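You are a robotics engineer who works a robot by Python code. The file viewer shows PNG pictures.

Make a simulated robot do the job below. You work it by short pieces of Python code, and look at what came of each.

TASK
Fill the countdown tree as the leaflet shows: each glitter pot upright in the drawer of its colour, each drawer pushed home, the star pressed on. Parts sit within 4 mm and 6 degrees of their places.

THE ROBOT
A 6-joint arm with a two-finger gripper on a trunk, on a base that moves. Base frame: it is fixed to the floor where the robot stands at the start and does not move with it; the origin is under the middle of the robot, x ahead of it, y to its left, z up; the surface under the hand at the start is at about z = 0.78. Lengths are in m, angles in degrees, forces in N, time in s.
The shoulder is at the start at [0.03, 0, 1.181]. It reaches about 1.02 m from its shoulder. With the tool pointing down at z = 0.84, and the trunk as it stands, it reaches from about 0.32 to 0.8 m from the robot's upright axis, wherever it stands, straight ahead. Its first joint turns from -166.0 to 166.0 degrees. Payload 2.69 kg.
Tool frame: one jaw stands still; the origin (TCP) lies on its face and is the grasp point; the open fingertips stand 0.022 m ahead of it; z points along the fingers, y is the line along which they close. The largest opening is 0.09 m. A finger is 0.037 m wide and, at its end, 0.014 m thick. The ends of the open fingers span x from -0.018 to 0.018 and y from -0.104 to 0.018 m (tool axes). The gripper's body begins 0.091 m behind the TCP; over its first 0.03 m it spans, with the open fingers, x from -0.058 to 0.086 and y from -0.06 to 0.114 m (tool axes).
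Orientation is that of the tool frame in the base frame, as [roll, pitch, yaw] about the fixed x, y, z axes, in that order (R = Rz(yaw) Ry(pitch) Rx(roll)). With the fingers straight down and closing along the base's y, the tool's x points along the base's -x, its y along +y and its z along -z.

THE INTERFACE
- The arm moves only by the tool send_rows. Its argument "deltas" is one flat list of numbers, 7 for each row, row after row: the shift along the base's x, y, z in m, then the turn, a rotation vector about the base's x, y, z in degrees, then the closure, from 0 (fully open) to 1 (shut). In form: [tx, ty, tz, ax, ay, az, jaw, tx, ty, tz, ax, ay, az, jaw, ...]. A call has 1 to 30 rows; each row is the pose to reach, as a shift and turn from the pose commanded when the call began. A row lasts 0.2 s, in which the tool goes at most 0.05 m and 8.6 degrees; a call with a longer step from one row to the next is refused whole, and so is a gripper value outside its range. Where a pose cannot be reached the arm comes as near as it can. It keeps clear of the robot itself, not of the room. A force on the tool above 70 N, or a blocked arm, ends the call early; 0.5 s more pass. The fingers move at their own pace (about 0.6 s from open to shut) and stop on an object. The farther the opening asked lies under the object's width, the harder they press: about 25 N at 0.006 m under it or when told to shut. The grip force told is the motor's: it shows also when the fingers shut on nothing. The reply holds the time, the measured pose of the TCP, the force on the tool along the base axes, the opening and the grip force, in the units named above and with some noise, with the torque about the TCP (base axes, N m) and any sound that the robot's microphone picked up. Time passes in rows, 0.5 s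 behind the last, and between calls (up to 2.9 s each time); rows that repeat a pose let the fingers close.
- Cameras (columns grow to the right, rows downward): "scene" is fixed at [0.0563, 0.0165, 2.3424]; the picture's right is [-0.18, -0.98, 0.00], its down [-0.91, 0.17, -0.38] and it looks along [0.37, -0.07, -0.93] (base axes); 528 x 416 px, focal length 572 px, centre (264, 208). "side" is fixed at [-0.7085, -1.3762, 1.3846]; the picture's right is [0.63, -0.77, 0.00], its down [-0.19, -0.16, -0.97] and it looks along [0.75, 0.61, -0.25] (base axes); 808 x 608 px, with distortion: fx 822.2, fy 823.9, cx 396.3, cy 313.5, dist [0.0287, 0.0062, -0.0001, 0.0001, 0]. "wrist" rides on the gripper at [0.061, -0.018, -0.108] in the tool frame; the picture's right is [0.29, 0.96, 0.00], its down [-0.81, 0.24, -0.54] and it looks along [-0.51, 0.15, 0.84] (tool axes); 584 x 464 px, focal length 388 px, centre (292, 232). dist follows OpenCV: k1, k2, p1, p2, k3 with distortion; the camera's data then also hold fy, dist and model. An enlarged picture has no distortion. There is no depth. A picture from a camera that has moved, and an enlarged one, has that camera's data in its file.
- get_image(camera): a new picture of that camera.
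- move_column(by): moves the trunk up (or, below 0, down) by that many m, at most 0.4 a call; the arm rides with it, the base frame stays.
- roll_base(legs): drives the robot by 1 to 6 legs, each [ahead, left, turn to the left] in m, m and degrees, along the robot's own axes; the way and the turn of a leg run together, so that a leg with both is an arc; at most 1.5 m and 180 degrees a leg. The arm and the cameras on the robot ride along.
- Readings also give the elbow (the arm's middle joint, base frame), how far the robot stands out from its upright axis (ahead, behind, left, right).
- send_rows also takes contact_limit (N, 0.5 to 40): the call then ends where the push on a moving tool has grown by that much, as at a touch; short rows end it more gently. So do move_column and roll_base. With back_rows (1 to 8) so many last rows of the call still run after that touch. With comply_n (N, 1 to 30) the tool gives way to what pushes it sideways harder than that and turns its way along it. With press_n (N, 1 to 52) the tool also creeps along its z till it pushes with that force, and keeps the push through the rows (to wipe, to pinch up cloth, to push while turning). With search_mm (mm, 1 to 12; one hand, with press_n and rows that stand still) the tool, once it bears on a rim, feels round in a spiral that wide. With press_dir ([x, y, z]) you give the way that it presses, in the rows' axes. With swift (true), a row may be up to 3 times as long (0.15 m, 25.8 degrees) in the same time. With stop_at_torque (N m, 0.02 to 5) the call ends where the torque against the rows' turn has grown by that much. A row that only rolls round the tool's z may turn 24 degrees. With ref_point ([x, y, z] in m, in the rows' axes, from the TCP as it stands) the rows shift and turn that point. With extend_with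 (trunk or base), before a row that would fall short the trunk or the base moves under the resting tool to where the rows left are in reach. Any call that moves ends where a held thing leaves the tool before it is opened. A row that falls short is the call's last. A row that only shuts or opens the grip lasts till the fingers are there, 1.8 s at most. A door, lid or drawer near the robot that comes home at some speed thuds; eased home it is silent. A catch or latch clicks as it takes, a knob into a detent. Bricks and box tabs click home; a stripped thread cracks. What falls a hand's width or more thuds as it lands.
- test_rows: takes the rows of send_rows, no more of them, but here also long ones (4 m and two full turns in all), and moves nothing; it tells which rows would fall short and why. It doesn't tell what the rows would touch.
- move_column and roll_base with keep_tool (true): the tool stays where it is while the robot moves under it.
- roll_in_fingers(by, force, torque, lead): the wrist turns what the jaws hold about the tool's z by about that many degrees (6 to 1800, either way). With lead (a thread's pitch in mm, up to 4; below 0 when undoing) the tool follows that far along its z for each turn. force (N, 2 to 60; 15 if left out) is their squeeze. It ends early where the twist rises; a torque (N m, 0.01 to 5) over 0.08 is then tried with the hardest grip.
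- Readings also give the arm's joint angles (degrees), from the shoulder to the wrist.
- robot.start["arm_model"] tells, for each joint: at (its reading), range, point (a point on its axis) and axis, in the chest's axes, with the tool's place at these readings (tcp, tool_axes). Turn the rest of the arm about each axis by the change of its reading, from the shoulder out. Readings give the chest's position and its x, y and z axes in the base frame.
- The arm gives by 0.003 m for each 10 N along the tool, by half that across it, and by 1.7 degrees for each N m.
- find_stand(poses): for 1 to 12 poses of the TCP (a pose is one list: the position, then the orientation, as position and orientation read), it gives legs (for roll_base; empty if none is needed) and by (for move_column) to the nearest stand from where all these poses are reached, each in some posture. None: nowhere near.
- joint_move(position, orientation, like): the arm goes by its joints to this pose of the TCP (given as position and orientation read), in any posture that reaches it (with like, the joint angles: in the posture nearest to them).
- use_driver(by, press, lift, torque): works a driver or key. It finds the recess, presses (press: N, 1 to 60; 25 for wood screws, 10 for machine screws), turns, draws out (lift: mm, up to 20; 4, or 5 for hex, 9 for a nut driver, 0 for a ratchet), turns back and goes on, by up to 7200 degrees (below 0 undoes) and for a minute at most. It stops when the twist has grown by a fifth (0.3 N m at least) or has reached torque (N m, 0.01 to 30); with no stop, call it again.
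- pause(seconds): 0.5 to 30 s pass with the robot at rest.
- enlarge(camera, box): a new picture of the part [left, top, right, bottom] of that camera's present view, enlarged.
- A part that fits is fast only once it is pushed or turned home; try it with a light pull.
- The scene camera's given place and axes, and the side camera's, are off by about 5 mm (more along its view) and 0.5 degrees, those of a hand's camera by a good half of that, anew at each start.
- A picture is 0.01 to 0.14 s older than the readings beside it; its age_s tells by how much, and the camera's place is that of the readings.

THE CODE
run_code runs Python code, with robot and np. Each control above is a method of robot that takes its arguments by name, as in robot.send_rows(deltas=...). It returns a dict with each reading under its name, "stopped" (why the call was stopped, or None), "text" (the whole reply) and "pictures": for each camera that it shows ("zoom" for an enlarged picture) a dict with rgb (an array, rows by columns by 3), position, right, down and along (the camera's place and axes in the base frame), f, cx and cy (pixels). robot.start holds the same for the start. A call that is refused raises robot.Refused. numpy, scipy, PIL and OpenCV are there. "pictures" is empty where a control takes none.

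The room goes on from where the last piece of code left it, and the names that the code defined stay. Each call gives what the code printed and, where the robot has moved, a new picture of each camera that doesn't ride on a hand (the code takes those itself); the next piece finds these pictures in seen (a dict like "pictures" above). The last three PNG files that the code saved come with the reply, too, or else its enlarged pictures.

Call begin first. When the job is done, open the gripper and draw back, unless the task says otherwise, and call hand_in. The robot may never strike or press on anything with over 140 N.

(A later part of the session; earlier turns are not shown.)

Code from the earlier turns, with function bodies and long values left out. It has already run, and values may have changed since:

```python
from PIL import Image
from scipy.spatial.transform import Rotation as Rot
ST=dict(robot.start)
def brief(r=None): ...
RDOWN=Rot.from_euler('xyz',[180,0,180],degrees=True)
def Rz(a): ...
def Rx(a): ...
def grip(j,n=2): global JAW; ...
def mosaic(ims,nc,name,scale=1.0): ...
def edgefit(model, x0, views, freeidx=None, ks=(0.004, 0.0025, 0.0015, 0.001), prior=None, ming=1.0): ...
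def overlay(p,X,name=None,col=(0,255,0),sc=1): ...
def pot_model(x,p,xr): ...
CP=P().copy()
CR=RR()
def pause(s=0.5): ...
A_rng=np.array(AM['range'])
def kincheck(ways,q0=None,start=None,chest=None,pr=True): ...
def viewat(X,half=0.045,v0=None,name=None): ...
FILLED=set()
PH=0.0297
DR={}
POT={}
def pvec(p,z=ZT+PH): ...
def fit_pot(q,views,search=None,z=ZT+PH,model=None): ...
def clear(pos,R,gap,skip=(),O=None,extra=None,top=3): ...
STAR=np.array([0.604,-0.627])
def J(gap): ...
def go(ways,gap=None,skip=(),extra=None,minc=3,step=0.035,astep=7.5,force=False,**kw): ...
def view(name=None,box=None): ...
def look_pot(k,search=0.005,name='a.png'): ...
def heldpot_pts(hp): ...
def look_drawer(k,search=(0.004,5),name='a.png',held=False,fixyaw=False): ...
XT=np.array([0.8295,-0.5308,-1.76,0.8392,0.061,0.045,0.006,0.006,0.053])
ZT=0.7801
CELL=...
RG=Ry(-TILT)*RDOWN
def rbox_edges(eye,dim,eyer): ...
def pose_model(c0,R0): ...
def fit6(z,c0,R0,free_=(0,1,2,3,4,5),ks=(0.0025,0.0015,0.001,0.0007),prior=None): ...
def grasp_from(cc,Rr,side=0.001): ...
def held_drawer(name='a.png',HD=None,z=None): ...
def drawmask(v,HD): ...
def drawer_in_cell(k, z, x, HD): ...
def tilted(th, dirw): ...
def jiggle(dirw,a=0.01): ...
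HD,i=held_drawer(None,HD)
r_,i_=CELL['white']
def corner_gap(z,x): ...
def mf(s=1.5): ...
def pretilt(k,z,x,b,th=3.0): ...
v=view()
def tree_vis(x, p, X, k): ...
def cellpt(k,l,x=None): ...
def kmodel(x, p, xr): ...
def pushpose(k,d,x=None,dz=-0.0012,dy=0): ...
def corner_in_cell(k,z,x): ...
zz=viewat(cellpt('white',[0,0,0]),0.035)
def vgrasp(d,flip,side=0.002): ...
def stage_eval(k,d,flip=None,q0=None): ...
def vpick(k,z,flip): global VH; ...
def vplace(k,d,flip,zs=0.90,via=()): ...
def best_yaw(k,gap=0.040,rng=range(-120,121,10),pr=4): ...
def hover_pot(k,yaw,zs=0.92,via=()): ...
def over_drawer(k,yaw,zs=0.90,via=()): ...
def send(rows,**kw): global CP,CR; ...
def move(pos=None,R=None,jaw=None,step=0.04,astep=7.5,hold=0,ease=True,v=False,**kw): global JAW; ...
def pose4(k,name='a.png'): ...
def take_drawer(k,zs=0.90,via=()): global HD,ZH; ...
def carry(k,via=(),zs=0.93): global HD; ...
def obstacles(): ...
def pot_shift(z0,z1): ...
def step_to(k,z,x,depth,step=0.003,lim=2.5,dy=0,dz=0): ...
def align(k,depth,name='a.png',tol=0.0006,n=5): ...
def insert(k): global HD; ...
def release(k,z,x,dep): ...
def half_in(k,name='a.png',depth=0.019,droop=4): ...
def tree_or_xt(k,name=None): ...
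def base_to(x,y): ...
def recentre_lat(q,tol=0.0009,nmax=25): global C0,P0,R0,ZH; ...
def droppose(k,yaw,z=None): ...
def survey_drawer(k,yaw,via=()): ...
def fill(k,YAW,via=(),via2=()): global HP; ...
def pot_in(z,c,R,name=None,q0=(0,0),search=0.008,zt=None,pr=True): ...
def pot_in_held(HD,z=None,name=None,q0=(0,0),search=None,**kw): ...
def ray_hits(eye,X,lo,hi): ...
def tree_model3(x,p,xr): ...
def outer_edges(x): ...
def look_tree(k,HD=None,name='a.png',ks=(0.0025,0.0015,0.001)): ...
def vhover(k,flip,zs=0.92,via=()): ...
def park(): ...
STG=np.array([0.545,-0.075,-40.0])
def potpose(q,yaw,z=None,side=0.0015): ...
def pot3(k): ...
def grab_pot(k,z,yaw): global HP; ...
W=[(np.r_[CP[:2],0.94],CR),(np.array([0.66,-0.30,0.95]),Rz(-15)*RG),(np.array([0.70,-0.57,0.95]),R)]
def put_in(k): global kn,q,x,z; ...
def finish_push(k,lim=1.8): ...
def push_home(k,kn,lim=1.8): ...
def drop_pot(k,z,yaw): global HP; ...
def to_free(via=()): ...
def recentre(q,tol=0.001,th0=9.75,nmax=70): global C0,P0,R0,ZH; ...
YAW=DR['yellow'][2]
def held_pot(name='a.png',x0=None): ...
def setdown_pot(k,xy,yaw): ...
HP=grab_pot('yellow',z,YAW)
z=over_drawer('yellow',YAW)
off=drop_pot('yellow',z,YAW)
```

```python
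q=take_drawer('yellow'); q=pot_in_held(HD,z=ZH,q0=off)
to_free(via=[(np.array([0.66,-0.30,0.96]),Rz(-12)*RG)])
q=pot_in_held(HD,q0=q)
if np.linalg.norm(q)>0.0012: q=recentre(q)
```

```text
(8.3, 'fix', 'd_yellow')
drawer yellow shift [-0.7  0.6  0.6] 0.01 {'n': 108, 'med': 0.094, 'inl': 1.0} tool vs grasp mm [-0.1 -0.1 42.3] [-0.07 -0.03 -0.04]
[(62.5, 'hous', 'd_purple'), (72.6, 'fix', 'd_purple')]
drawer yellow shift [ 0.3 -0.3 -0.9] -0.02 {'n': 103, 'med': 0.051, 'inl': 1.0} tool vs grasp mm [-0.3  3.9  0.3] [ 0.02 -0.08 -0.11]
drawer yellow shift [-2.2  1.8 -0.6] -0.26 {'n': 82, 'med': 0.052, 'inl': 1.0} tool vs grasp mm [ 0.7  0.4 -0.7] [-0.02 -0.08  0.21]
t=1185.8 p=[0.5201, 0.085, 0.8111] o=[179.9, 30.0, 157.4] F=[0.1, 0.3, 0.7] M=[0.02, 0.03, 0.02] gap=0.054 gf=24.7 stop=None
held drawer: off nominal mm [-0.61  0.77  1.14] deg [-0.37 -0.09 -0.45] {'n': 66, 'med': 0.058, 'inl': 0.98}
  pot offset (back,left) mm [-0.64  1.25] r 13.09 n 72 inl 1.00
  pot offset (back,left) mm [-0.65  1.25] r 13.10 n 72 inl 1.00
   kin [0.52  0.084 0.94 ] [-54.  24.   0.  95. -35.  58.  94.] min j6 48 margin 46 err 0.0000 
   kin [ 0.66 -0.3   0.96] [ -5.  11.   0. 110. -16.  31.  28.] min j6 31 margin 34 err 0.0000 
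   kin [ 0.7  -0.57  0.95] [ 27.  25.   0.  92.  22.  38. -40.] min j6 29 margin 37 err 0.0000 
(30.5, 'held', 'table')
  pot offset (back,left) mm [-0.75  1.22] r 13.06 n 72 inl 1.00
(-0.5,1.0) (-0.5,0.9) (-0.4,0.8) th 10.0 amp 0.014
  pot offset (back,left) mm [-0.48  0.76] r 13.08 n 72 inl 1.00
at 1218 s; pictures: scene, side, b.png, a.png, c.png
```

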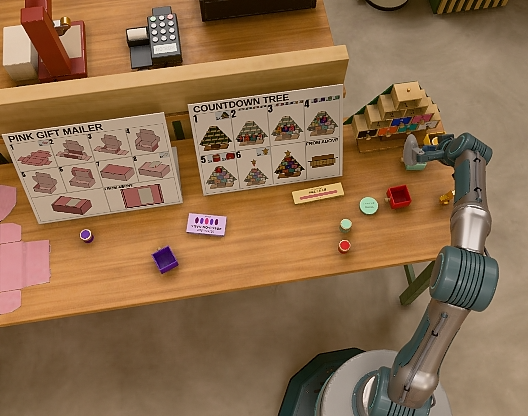

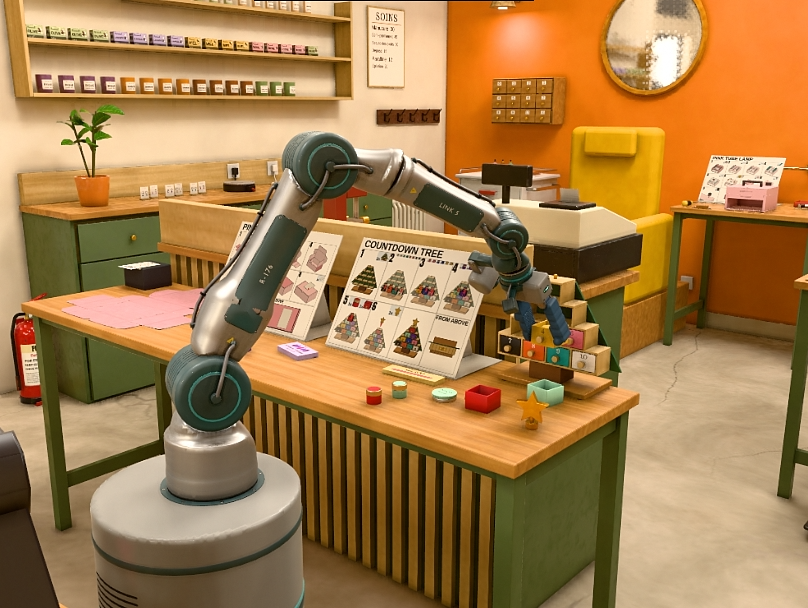

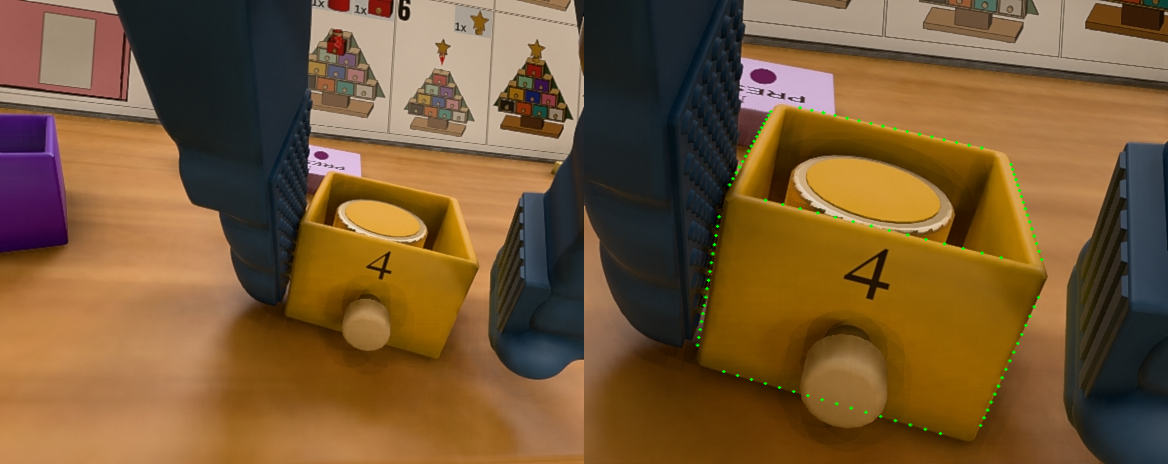

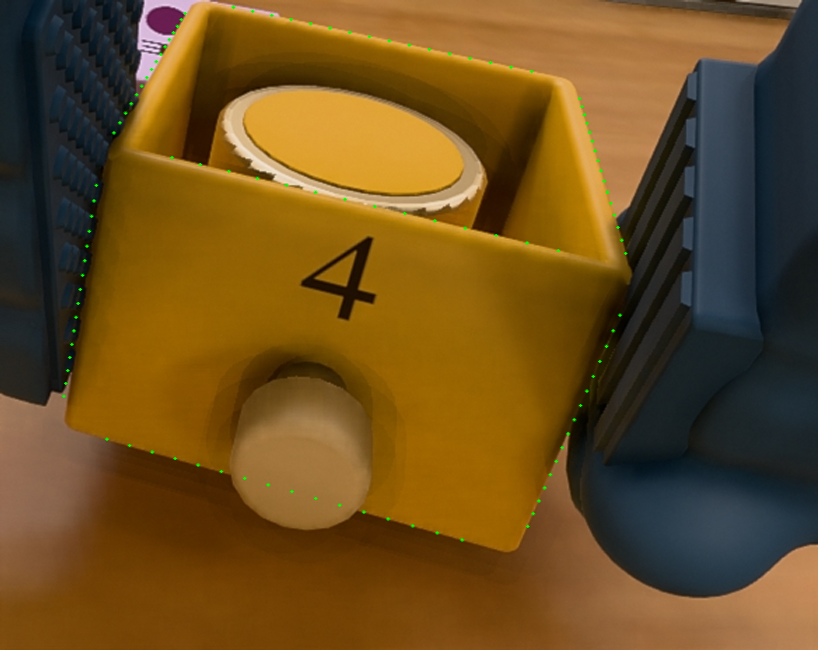

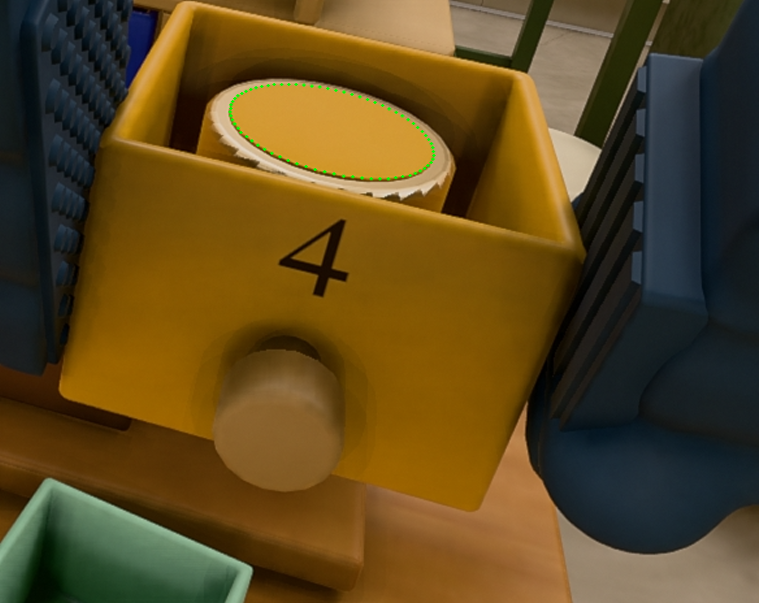

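```python
import inspect
brief()
print(DR); print(POT); print(CELL); print(FILLED); print(STAR); print(XT)
```

```text
{'purple': array([   0.5743,    0.2023, -160.402 ]), 'mint': array([  0.7496,  -0.5772, -99.9475]), 'red': array([  0.6399,  -0.4948, -87.4992])}
{'purple': array([0.6848, 0.4139]), 'mint': array([ 0.5828, -0.3218]), 'red': array([ 0.5201, -0.305 ])}
{'black': (0, 0), 'orange': (0, 1), 'teal': (0, 2), 'white': (0, 3), 'yellow': (1, 0), 'blue': (1, 1), 'pink': (1, 2), 'mint': (2, 0), 'purple': (2, 1), 'red': (3, 0)}
{(0, 1), (1, 2), (0, 0), (1, 1), (0, 3), (0, 2)}
[ 0.604 -0.627]
[ 0.8298 -0.5307 -1.62    0.8391  0.061   0.045   0.006   0.006   0.053 ]
at 1218 s; pictures: none, as the robot has not moved
```

```python
put_in('yellow')
```

```text
kin [ 0.7   -0.57   0.936] [ 27.  25.   0.  93.  22.  37. -41.] min j6 37 margin 54 err 0.0000 
   kin [ 0.732 -0.441  0.936] [ 13.  23.   0.  96.  12.  32. -21.] min j6 32 margin 51 err 0.0000 
(40.0, 'held', 'tk11')
  pot offset (back,left) mm [-0.41  0.73] r 13.18 n 72 inl 1.00
(6.0, 'held', 'tree1')
  pot shift since the grasp mm [0. 0.] score 0.97
tree vs XT mm [0.9 0.4 0.1] yaw 0.01 {'n': 103, 'med': 0.026, 'inl': 1.0} tp-CP [ 0.5  0.5 -0.1]
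  back face in cell mm [-6.39  0.01  0.89] deg [ 0.1  -0.15 -0.13]
tree vs XT mm [-1.2  1.   0.5] yaw 0.02 {'n': 95, 'med': 0.024, 'inl': 1.0} tp-CP [-2.   0.7 -0.2]
  back face in cell mm [-4.34 -0.1   0.65] deg [ 0.04 -0.24 -0.13]
STOP: stopped in row 9: the force on the tool changed by as much a
tree vs XT mm [-0.9  0.4  1.1] yaw 0.09 {'n': 93, 'med': 0.052, 'inl': 1.0} tp-CP [-0. -0. -0.]
  back face in cell mm [4.44 0.99 0.94] deg [ 0.16 -0.22 -0.33]
  mean force [0.07, -2.51, -0.32]
  finger corner to face mm -18.7
  final depth 20.7 [(2.6, 'fix', 'tree1'), (6.1, 'mov', 'tk11'), (6.8, 'mov', 'tree1')]
tree vs XT mm [-0.5  0.9  0.3] yaw 0.05 {'n': 95, 'med': 0.051, 'inl': 1.0} tp-CP [ 1.   0.8 -1.3]
  back face in cell mm [21.31  0.77  0.49] deg [ 0.2  -0.2  -0.12]
  finger corner to face mm -1.9
  mean force [0.0, 0.31, -0.37]
(39.7, 'fix', 'tk10')
tree vs XT mm [ 1.1  0.1 -0.8] yaw -0.01 {'n': 116, 'med': 0.087, 'inl': 0.9} tp-CP [ 3.1 -0.2 -1.8]
  half in: knob face mm [-48.   -1.   -1.7] deg [-0.  -3.4  0.8] {'n': 82, 'med': 0.051, 'inl': 0.99}
  pot offset mm [-0.1  0.9] {'n': 57, 'med': 0.117, 'inl': 0.96}
(44.7, 'fix', 'tk10')
tree vs XT mm [-0.6  0.8  0. ] yaw 0.04 {'n': 93, 'med': 0.037, 'inl': 1.0} tp-CP [ 0.9  0.8 -1.5]
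  corner vs knob axis mm [-58.6   0.1  -5.7]
tree vs XT mm [-1.8 -0.4 -0.7] yaw -0.01 {'n': 83, 'med': 0.055, 'inl': 1.0} tp-CP [ 0.4 -0.9 -2.6]
  corner vs knob axis mm [-31.4  -0.5   1. ]
tree vs XT mm [-1.5  0.4 -0.1] yaw -0.03 {'n': 81, 'med': 0.049, 'inl': 1.0} tp-CP [ 1.1 -0.5 -1.3]
  corner vs knob axis mm [-17.7  -0.3   1.3]
STOP: stopped in row 15: the force on the tool changed by as much 
t=1261.3 p=[0.7888, -0.4733, 0.9106] o=[-179.9, 29.6, 178.5] F=[-0.4, -0.1, -0.1] M=[0.01, 0.0, 0.04] gap=0.0144 gf=0.1 stop=stopped in row 15: the force on the tool changed by as much as was asked; the commanded pose now lies on the row's line, as far along as the tool got
tree vs XT mm [0.2 0.9 0.1] yaw 0.02 {'n': 77, 'med': 0.046, 'inl': 1.0} tp-CP [ 0.  -0.  -0.1]
  corner vs knob axis mm [-13.8  -0.3   1. ]
  mean force [-0.31, 0.13, 0.2]
tree vs XT mm [-1.3  1.9  0.7] yaw 0.15 {'n': 129, 'med': 0.081, 'inl': 0.98} tp-CP [-1.1  1.8  0.8]
felt the back: True
at 1268 s; pictures: scene, side, b.png, c.png, a.png
```

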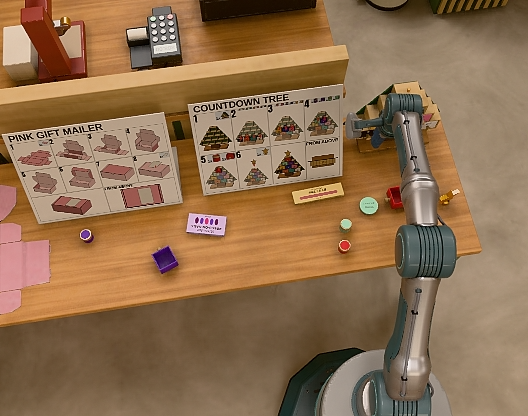

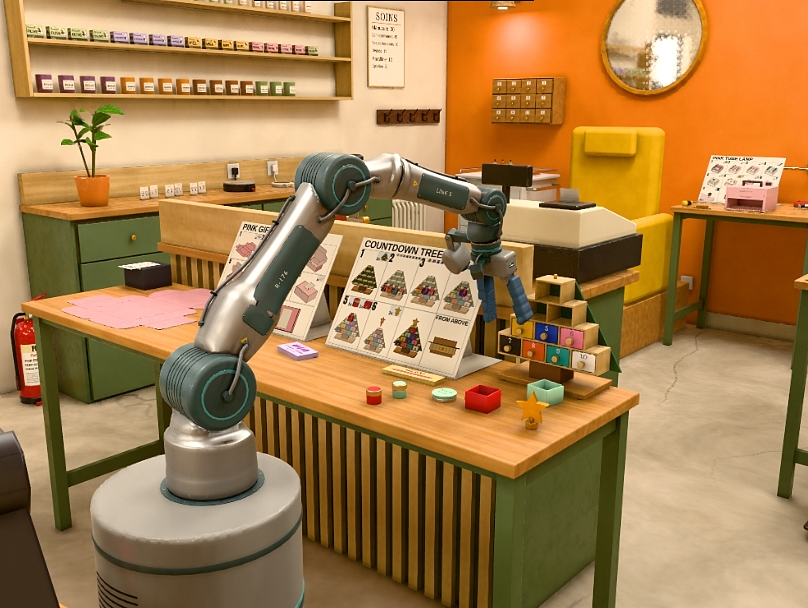

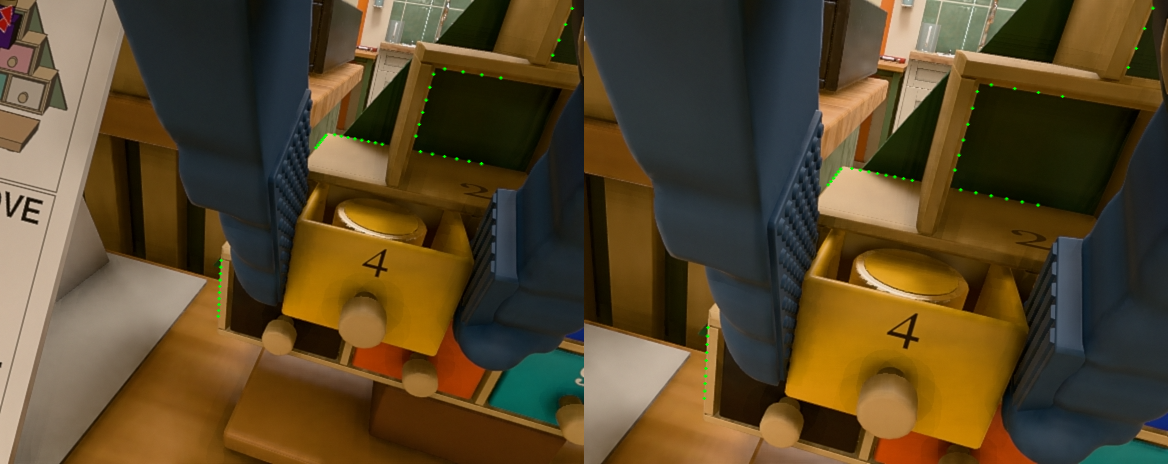

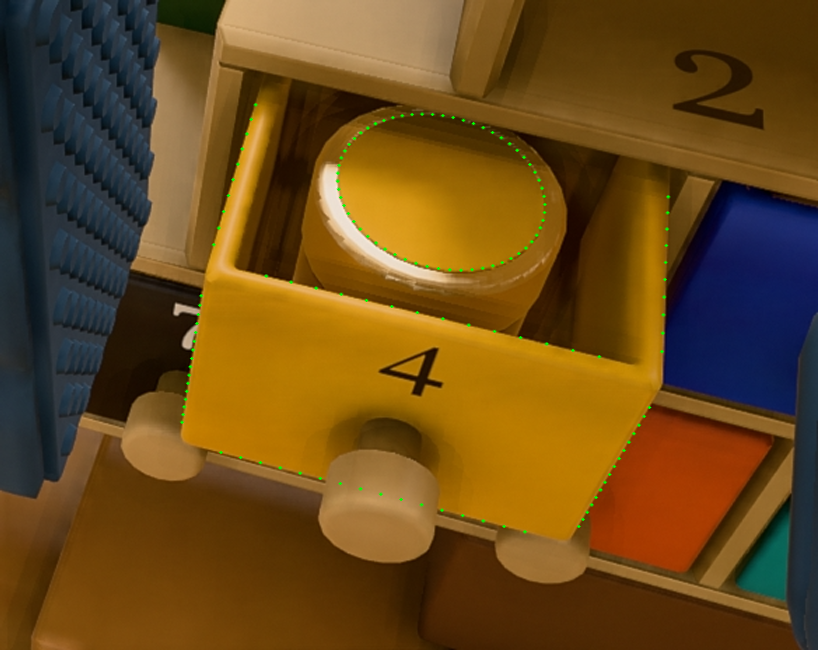

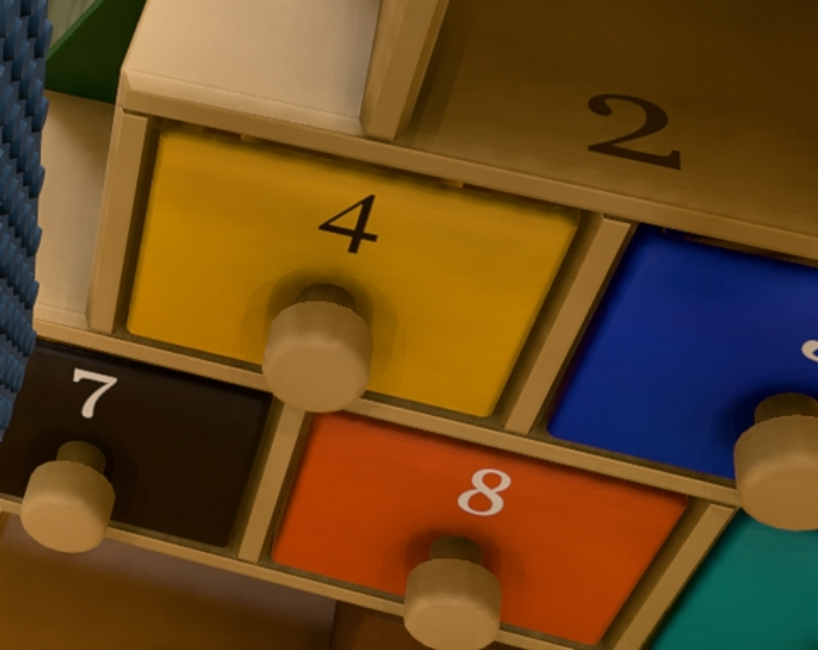

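```python
k='purple'
park(); base_to(0.09,0.04); print(brief(),ST['robot x, y, heading'],ST['joint angles'])
z=vhover(k,True); print(ST['joint angles'])
for yw in (-40,-50,-60): print(yw,stage_eval(k,[0.545,-0.075,yw],True))
```

```text
[0.0929, 0.0392, -0.8] t=1274.3 p=[0.6022, 0.0422, 0.9795] o=[179.9, 0.0, 179.7] F=[0.3, 0.0, -0.1] M=[0.04, 0.0, 0.0] gap=0.0707 gf=0.1 stop=None
t=1274.3 p=[0.6022, 0.0422, 0.9795] o=[179.9, 0.0, 179.7] F=[0.3, 0.0, -0.1] M=[0.04, 0.0, 0.0] gap=0.0707 gf=0.1 stop=None [0.0929, 0.0392, -0.8] [-0.7, 11.2, 0.0, 101.3, 0.1, 67.3, 0.3]
(17.1, 'fix', 'd_purple')
drawer purple [   0.5715    0.2019 -160.4398] {'n': 92, 'med': 0.076, 'inl': 0.99} moved [-0.0028 -0.0004 -0.0378] tp-CP [-0.0012 -0.0013  0.0003] in tool [ 0.0012 -0.0271  0.0394]
[-23.7, 18.6, 0.0, 111.6, -0.3, 49.8, 3.8]
-40 ((71.5, 'fix', 'presson'), (52.6, 'mov', 'presson'), array([ -0.,  11.,   0., 140., -76.,  19., 111.]), 4.6222167807517383e-08)
-50 ((66.7, 'fix', 'presson'), (51.5, 'mov', 'presson'), array([ -3.,  13.,   0., 137., -67.,  25., 113.]), 2.4160960488351632e-08)
-60 ((54.8, 'hous', 'presson'), (55.0, 'mov', 'presson'), array([ -4.,  16.,   0., 133., -60.,  31., 115.]), 6.65783152071917e-06)
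at 1279 s; pictures: scene, side, a.png
```

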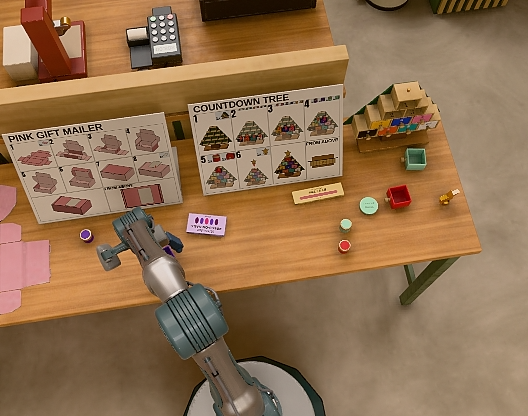

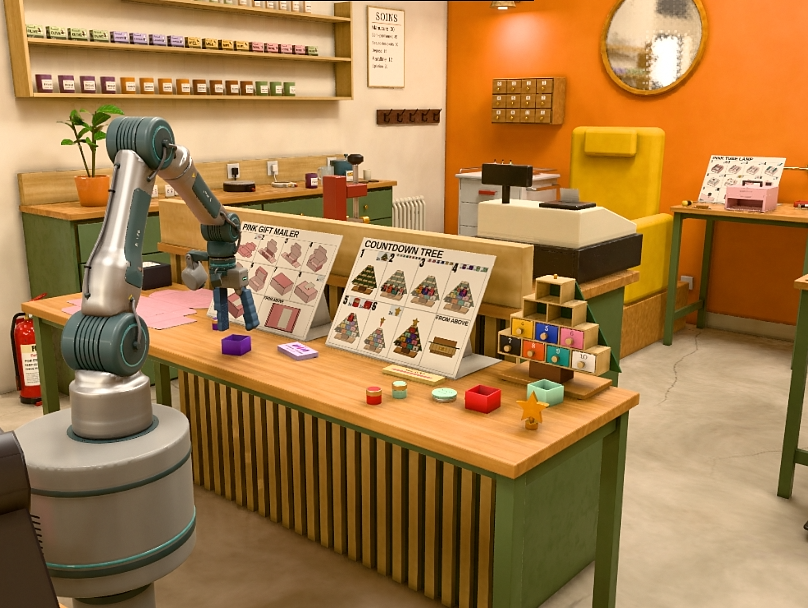

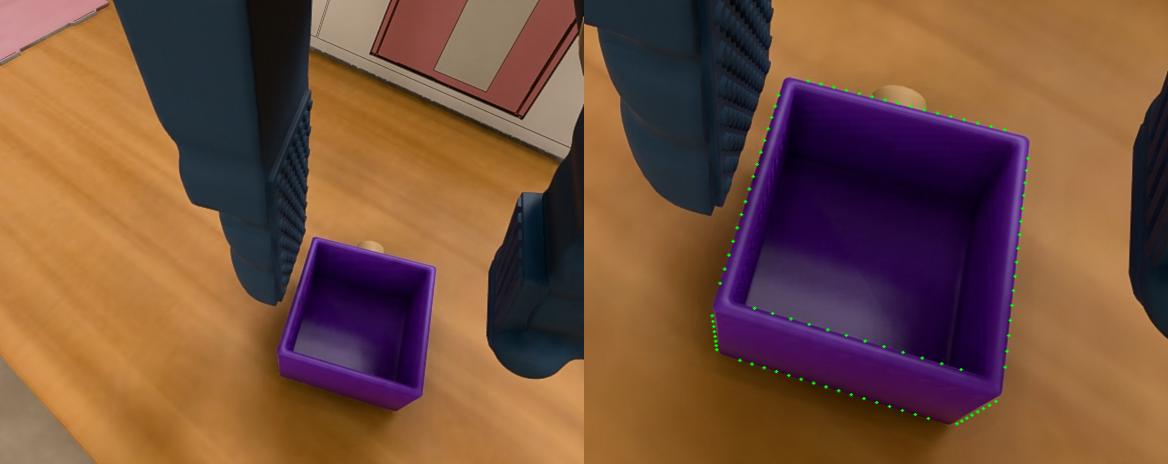

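```python
print(A_rng)
p,R=vgrasp(STG,True,0)
kincheck([(np.r_[CP[:2],0.90],CR),(np.array([0.555,0.06,0.90]),Rz(80)*RDOWN),(np.r_[p[:2],0.90],R),(p,R)])
vpick(k,z,True)
z=vplace(k,STG,True,via=[(np.array([0.555,0.06,0.90]),Rz(80)*RDOWN)])
```

```text
[[-164.  164.]
 [ -84.  118.]
 [   0.    0.]
 [   2.  147.]
 [-164.  164.]
 [-115.  115.]
 [-172.  172.]]
   kin [0.565 0.229 0.9  ] [-24.  16.   0. 108.   0.  56.   3.] min j6 52 margin 37 err 0.0000 
   kin [0.555 0.06  0.9  ] [ -3.  10.   0. 116.   0.  54. -77.] min j6 54 margin 31 err 0.0000 
   kin [ 0.528 -0.095  0.9  ] [  18.    9.    0.  117.    0.   53. -159.] min j6 53 margin 13 err 0.0000 
   kin [ 0.528 -0.095  0.811] [  18.   17.    0.  123.    0.   40. -159.] min j6 40 margin 13 err 0.0000 
[(38.7, 'mov', 'presson'), (117.2, 'body', 'presson')]
drawer purple [   0.5727    0.203  -160.4364] {'n': 78, 'med': 0.1, 'inl': 0.97} moved [0.0012 0.0011 0.0034] tp-CP [ 0.0012  0.0001 -0.0013] in tool [ 0.0011 -0.0286 -0.0075]
t=1286.0 p=[0.5605, 0.2295, 0.8102] o=[-179.8, -0.3, -160.5] F=[0.2, -0.3, 0.5] M=[0.08, -0.05, 0.0] gap=0.0535 gf=23.6 stop=None
(8.0, 'held', 'table')
STOP: stopped in row 7: the force on the tool changed by as much a
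t=1298.5 p=[0.5274, -0.0955, 0.8119] o=[-180.0, 0.0, -40.4] F=[-0.4, -0.2, 0.8] M=[0.01, 0.0, -0.01] gap=0.0535 gf=23.0 stop=stopped in row 7: the force on the tool changed by as much as was asked; the commanded pose now lies on the row's line, as far along as the tool got
drawer purple [  0.5451  -0.0738 -40.3924] {'n': 92, 'med': 0.07, 'inl': 1.0} moved [ 0.0001  0.0012 -0.3924] tp-CP [0.0007 0.0016 0.0012] in tool [-0.0005 -0.0287  0.0456]
at 1304 s; pictures: scene, side, b.png, a.png
```

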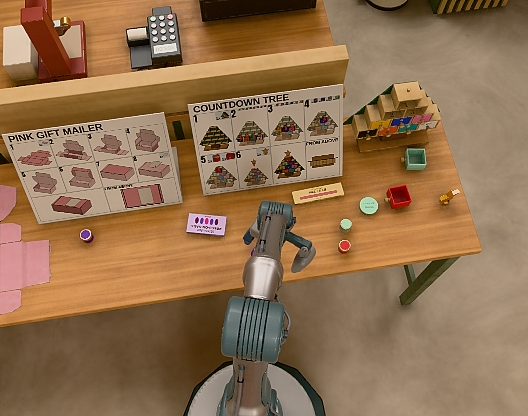

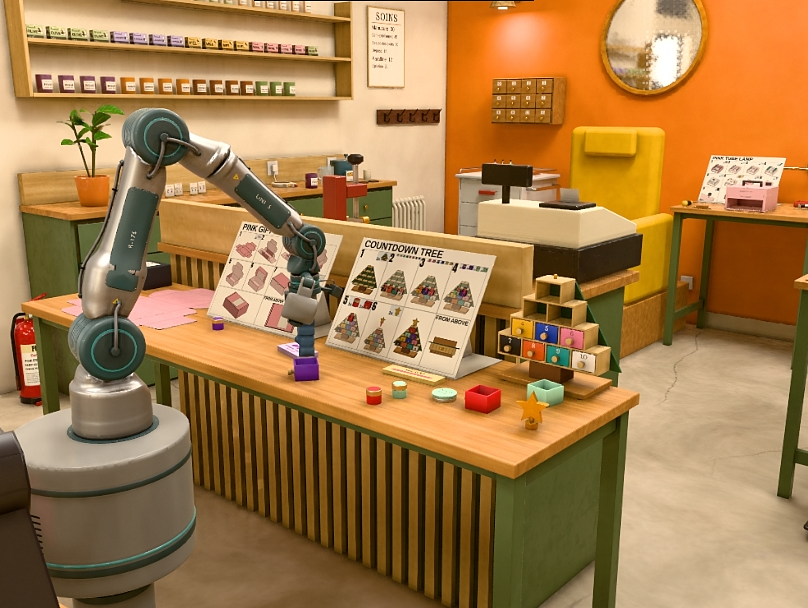

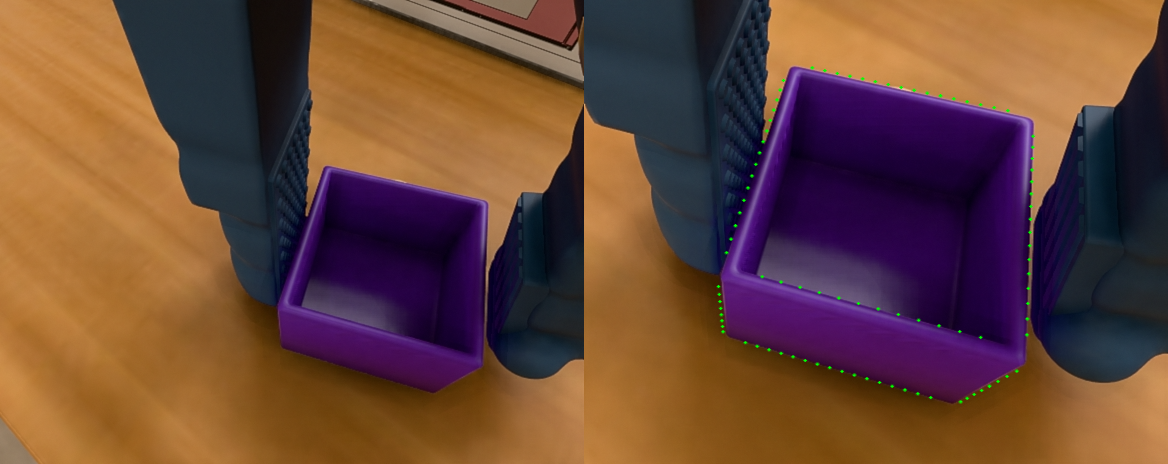

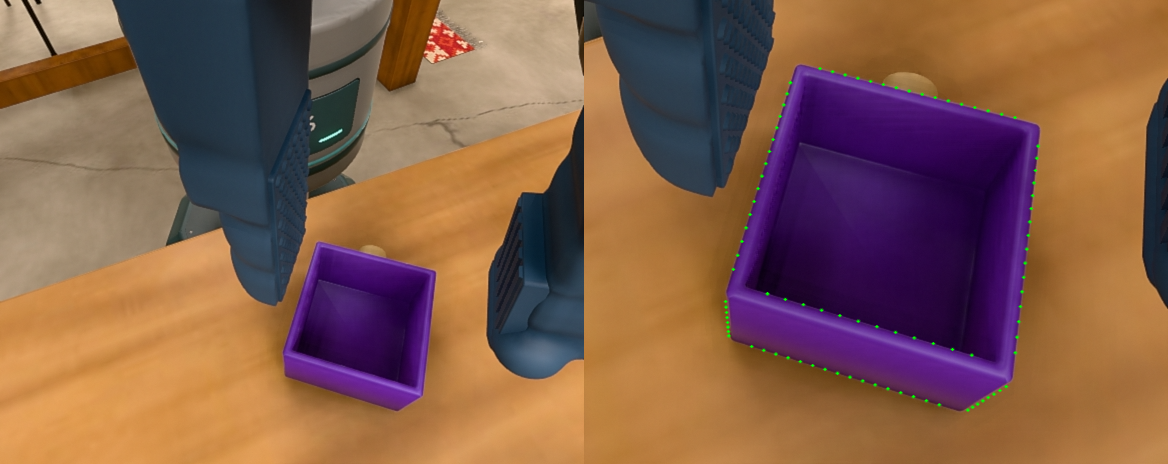

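```python
print({a:(b[0].round(3) if isinstance(b,(tuple,list)) else b) for a,b in obstacles().items() if not a.startswith('tk')}.keys())
yaw=best_yaw(k,pr=6)
for yw in (0,20,40,60,80):
    p,R=potpose(POT[k],yw); print(yw,clear(p,R,0.04,skip=('p_'+k,'table'),top=2))
p,R=potpose(POT[k],30)
W=[(np.r_[CP[:2],0.92],CR),(np.array([0.55,0.12,0.92]),Rz(70)*RDOWN),(np.array([0.62,0.39,0.92]),R)]
kincheck(W); print(go(W,gap=0.04,step=0.03))
pause(); v=view(); zz=viewat([*POT[k],ZT+PH-0.008],0.04,v)
q_,i_=fit_pot(POT[k],[zz],0.01); print(q_,i_)
mosaic([v['rgb'][::-1,::-1],overlay(zz,pot_model(pvec(q_),zz,pvec(q_))[0])[::-1,::-1]],2,'a.png')
```

```text
Traceback (most recent call last):
  File "code100", line 1, in <module>
    print({a:(b[0].round(3) if isinstance(b,(tuple,list)) else b) for a,b in obstacles().items() if not a.startswith('tk')}.keys())
              ^^^^^^^^^^
AttributeError: 'str' object has no attribute 'round'. Did you mean: 'count'?
at 1304 s; pictures: none, as the robot has not moved
```

```python
print(list(obstacles().keys()))
yaw=best_yaw(k,pr=6)
for yw in (0,20,40,60,80):
    p,R=potpose(POT[k],yw); print(yw,clear(p,R,0.04,skip=('p_'+k,'table'),top=2))
p,R=potpose(POT[k],30)
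W=[(np.r_[CP[:2],0.92],CR),(np.array([0.55,0.12,0.92]),Rz(70)*RDOWN),(np.array([0.62,0.39,0.92]),R)]
kincheck(W); print(go(W,gap=0.04,step=0.03))
pause(); v=view(); zz=viewat([*POT[k],ZT+PH-0.008],0.04,v)
q_,i_=fit_pot(POT[k],[zz],0.01); print(q_,i_)
mosaic([v['rgb'][::-1,::-1],overlay(zz,pot_model(pvec(q_),zz,pvec(q_))[0])[::-1,::-1]],2,'a.png')
```

```text
['table', 'd_mint', 'k_mint', 'd_red', 'k_red', 'd_purple', 'k_purple', 'p_purple', 'p_mint', 'p_red', 'star', 'balm', 'files', 'presson', 'leaflet', 'mailer', 'counter', 'treebase', 'tree0', 'tree1', 'tree2', 'tree3', 'treeback', 'tk01', 'tk12', 'tk00', 'tk11', 'tk03', 'tk02', 'tk10']
   0 (40.3, 'fix', 'mailer')
   10 (36.2, 'mov', 'mailer')
   -10 (34.2, 'hous', 'mailer')
   20 (29.6, 'mov', 'mailer')
   30 (23.6, 'mov', 'mailer')
   40 (18.7, 'mov', 'mailer')
0 [(40.3, 'fix', 'mailer'), (41.8, 'mov', 'mailer')]
20 [(29.6, 'mov', 'mailer'), (47.3, 'fix', 'mailer')]
40 [(18.7, 'mov', 'mailer'), (55.6, 'fix', 'mailer')]
60 [(12.9, 'mov', 'mailer'), (61.2, 'body', 'mailer')]
80 [(12.8, 'mov', 'mailer'), (65.7, 'body', 'mailer')]
   kin [ 0.526 -0.098  0.92 ] [  18.    8.    0.  116.   -0.   56. -158.] min j6 50 margin 14 err 0.0000 
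   kin [0.55 0.12 0.92] [-11.   9.   0. 114.  -0.  57. -59.] min j6 56 margin 20 err 0.0000 
   kin [0.62 0.39 0.92] [-36.  32.   0.  80.  -0.  68.   5.] min j6 57 margin 34 err 0.0000 
(37.2, 'fix', 'd_purple')
[0.6836 0.4147] {'n': 82, 'med': 0.095, 'inl': 1.0}
at 1313 s; pictures: scene, side, a.png
```

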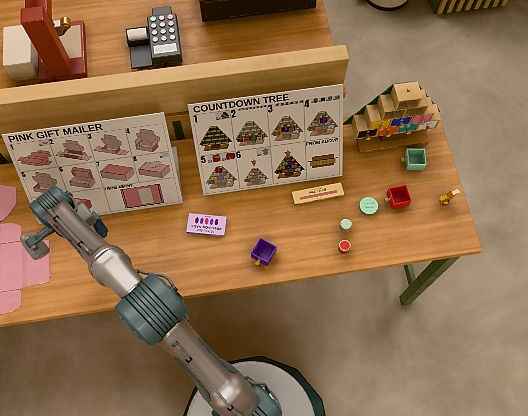

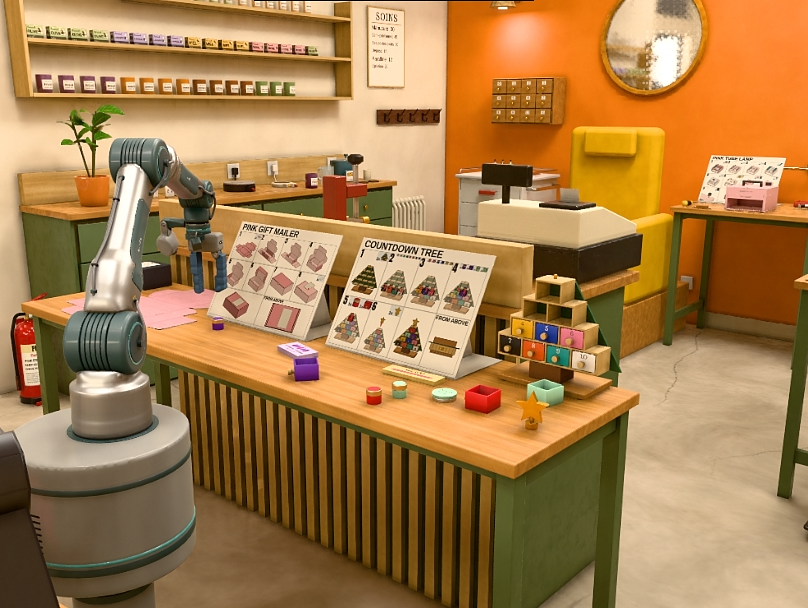

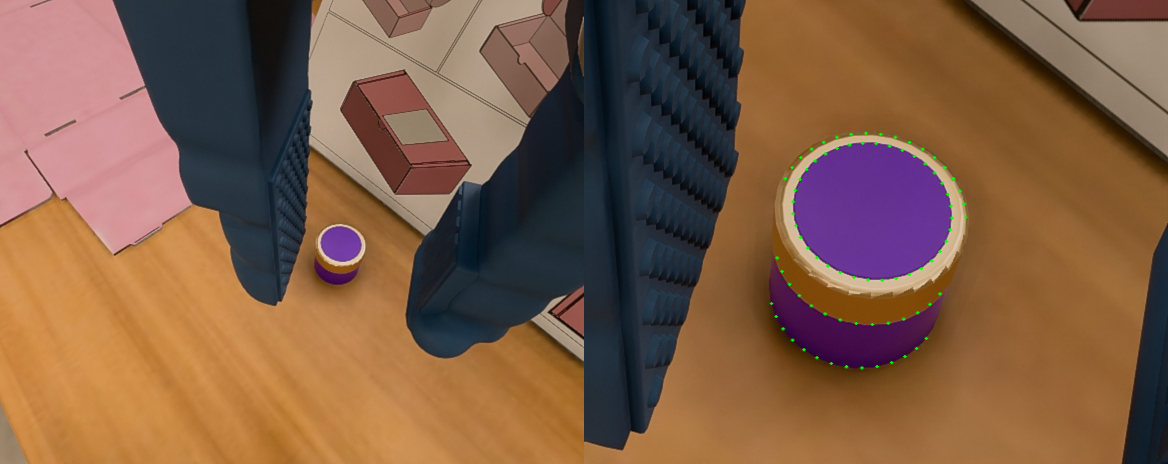

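```python
POT[k]=q_
YAW=DR[k][2]
off=fill(k,YAW,via2=[(np.array([0.58,0.30,0.90]),Rz(0)*RDOWN)])
```

```text
0 (41.5, 'fix', 'mailer')
(14.1, 'fix', 'p_purple')
pot purple [0.684  0.4154] {'n': 82, 'med': 0.17, 'inl': 0.96} moved [0.0005 0.0007] tp-CP [ 0.0003  0.0003 -0.0007] in tool [-0.0001 -0.0168  0.0354]
pot purple [0.6835 0.4155] {'n': 80, 'med': 0.126, 'inl': 0.99} moved [-0.0006  0.0001] tp-CP [-0.001   0.0001  0.0012] in tool [-0.0006 -0.0175  0.004 ]
   free-height fit in tool [-0.001  -0.0176  0.0047] {'n': 80, 'med': 0.09, 'inl': 1.0}
pot purple [0.6827 0.4149] {'n': 73, 'med': 0.16, 'inl': 0.96} moved [-0.0007 -0.0006] tp-CP [-0.0013 -0.0012  0.0008] in tool [ 0.0009 -0.016   0.0008]
   free-height fit in tool [ 0.0002 -0.0161  0.002 ] {'n': 74, 'med': 0.103, 'inl': 1.0}
t=1323.2 p=[0.6848, 0.4315, 0.8112] o=[-179.9, -0.3, -179.7] F=[0.6, -0.3, 1.6] M=[0.0, -0.02, 0.01] gap=0.0315 gf=12.6 stop=None
held pot [-0.0001 -0.0154  0.0016  0.1602  0.0338] {'n': 69, 'med': 0.082, 'inl': 1.0}
(14.1, 'held', 'd_purple')
drawer purple [  0.5458  -0.0749 -40.3924] {'n': 53, 'med': 0.119, 'inl': 1.0} moved [ 0.0007 -0.0012  0.    ] tp-CP [ 0.001  -0.0014  0.0021] in tool [ 0.0002 -0.0169  0.0475]
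held pot [ 0.0001 -0.0154  0.0013  0.2191 -0.0114] {'n': 69, 'med': 0.061, 'inl': 1.0}
STOP: stopped in row 7: the force on the tool changed by as much a
drawer purple [  0.5453  -0.0746 -40.3924] {'n': 47, 'med': 0.18, 'inl': 0.85} moved [-0.0005  0.0004  0.    ] tp-CP [-0.0001 -0.      0.    ] in tool [-0.0016 -0.017   0.0226]
drawer purple [  0.5464  -0.0742 -40.3924] {'n': 48, 'med': 0.129, 'inl': 0.98} moved [0.0011 0.0004 0.    ] tp-CP [ 0.0007  0.001  -0.0004] in tool [-0.0008 -0.0173  0.023 ]
t=1339.3 p=[0.5572, -0.0617, 0.8415] o=[-179.8, -0.3, 139.4] F=[0.4, -0.7, -0.4] M=[-0.02, -0.01, 0.04] gap=0.0337 gf=0.1 stop=None
drawer purple [  0.5465  -0.0746 -39.9031] {'n': 64, 'med': 0.033, 'inl': 1.0} moved [ 0.0001 -0.0004  0.4893] tp-CP [ 0.0006 -0.0005 -0.0003] in tool [ 0.0156 -0.0342  0.0648]
pot in drawer purple offset mm [5.4 2. ] {'n': 72, 'med': 0.051, 'inl': 0.94}
at 1343 s; pictures: scene, side, b.png, a.png
```

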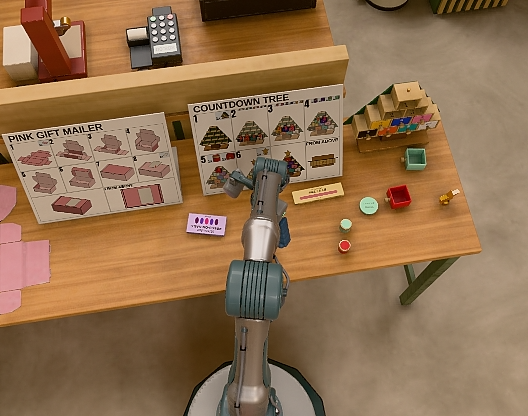

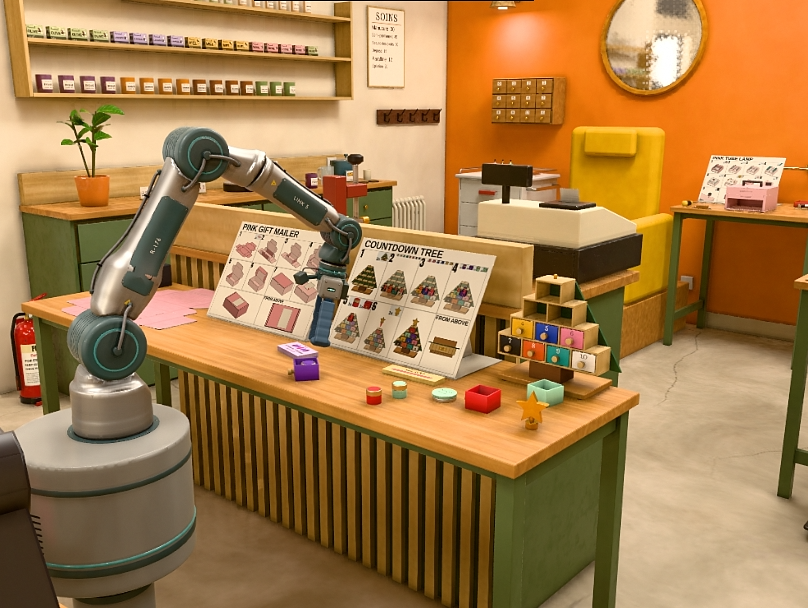

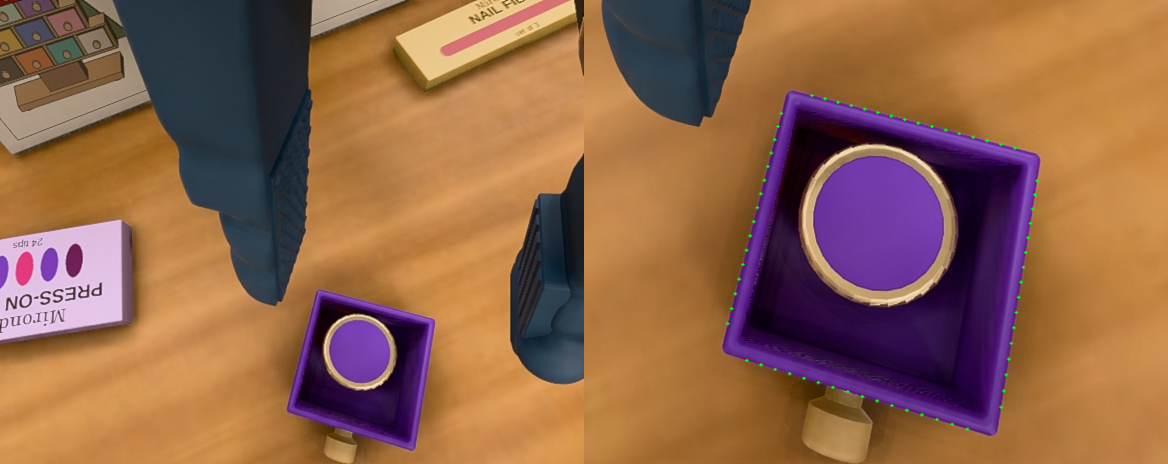

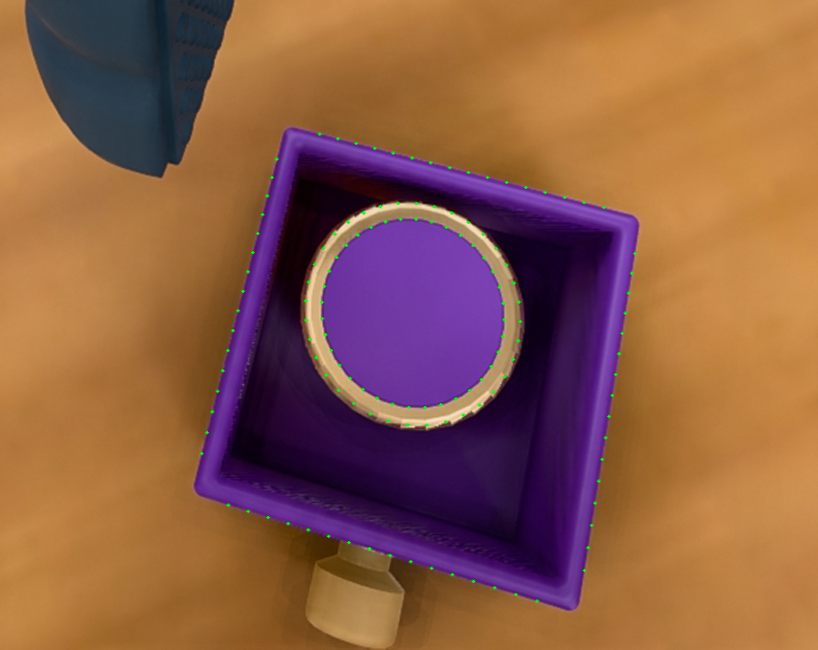

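```python
park(); base_to(0.06,-0.31)
z=survey_drawer(k,DR[k][2])
q=take_drawer(k); q=pot_in_held(HD,z=ZH,q0=off,name='c.png')
```

```text
[0.0624, -0.313, 0.3] t=1348.4 p=[0.5405, -0.308, 0.9799] o=[179.9, -0.2, -179.2] F=[0.2, 0.2, -0.1] M=[-0.01, 0.01, 0.01] gap=0.0696 gf=0.0 stop=None
(47.2, 'fix', 'd_purple')
drawer purple [  0.5462  -0.0742 -39.9879] {'n': 64, 'med': 0.101, 'inl': 1.0} moved [-0.0003  0.0004 -0.0847] tp-CP [-0.0005 -0.0011 -0.    ] in tool [ 0.0156 -0.0325  0.0753]
(8.3, 'fix', 'd_purple')
drawer purple shift [-0.5 -0.4  0.7] -0.06 {'n': 110, 'med': 0.105, 'inl': 0.99} tool vs grasp mm [ 1.1  0.9 41.9] [ 0.21  0.07 -0.14]
[(69.5, 'fix', 'presson'), (87.3, 'hous', 'presson')]
drawer purple shift [ 0.3  0.  -0.9] -0.04 {'n': 98, 'med': 0.081, 'inl': 1.0} tool vs grasp mm [-0.8  3.4  1. ] [-0.51  0.19  0.31]
drawer purple shift [-0.1 -0.8 -0.6] -0.36 {'n': 80, 'med': 0.051, 'inl': 1.0} tool vs grasp mm [ 0.7 -0.2 -0.1] [-0.52  0.22  0.55]
t=1366.4 p=[0.5439, -0.0385, 0.81] o=[-179.8, 30.0, 140.3] F=[0.4, -0.8, 0.6] M=[-0.07, -0.04, 0.0] gap=0.0541 gf=24.3 stop=None
held drawer: off nominal mm [-0.36  0.74 -0.13] deg [ 0.13  0.13 -0.54] {'n': 70, 'med': 0.06, 'inl': 0.99}
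  pot offset (back,left) mm [5.47 1.88] r 12.90 n 72 inl 1.00
  pot offset (back,left) mm [5.46 1.88] r 12.90 n 72 inl 1.00
at 1368 s; pictures: scene, side, b.png, a.png, c.png
```

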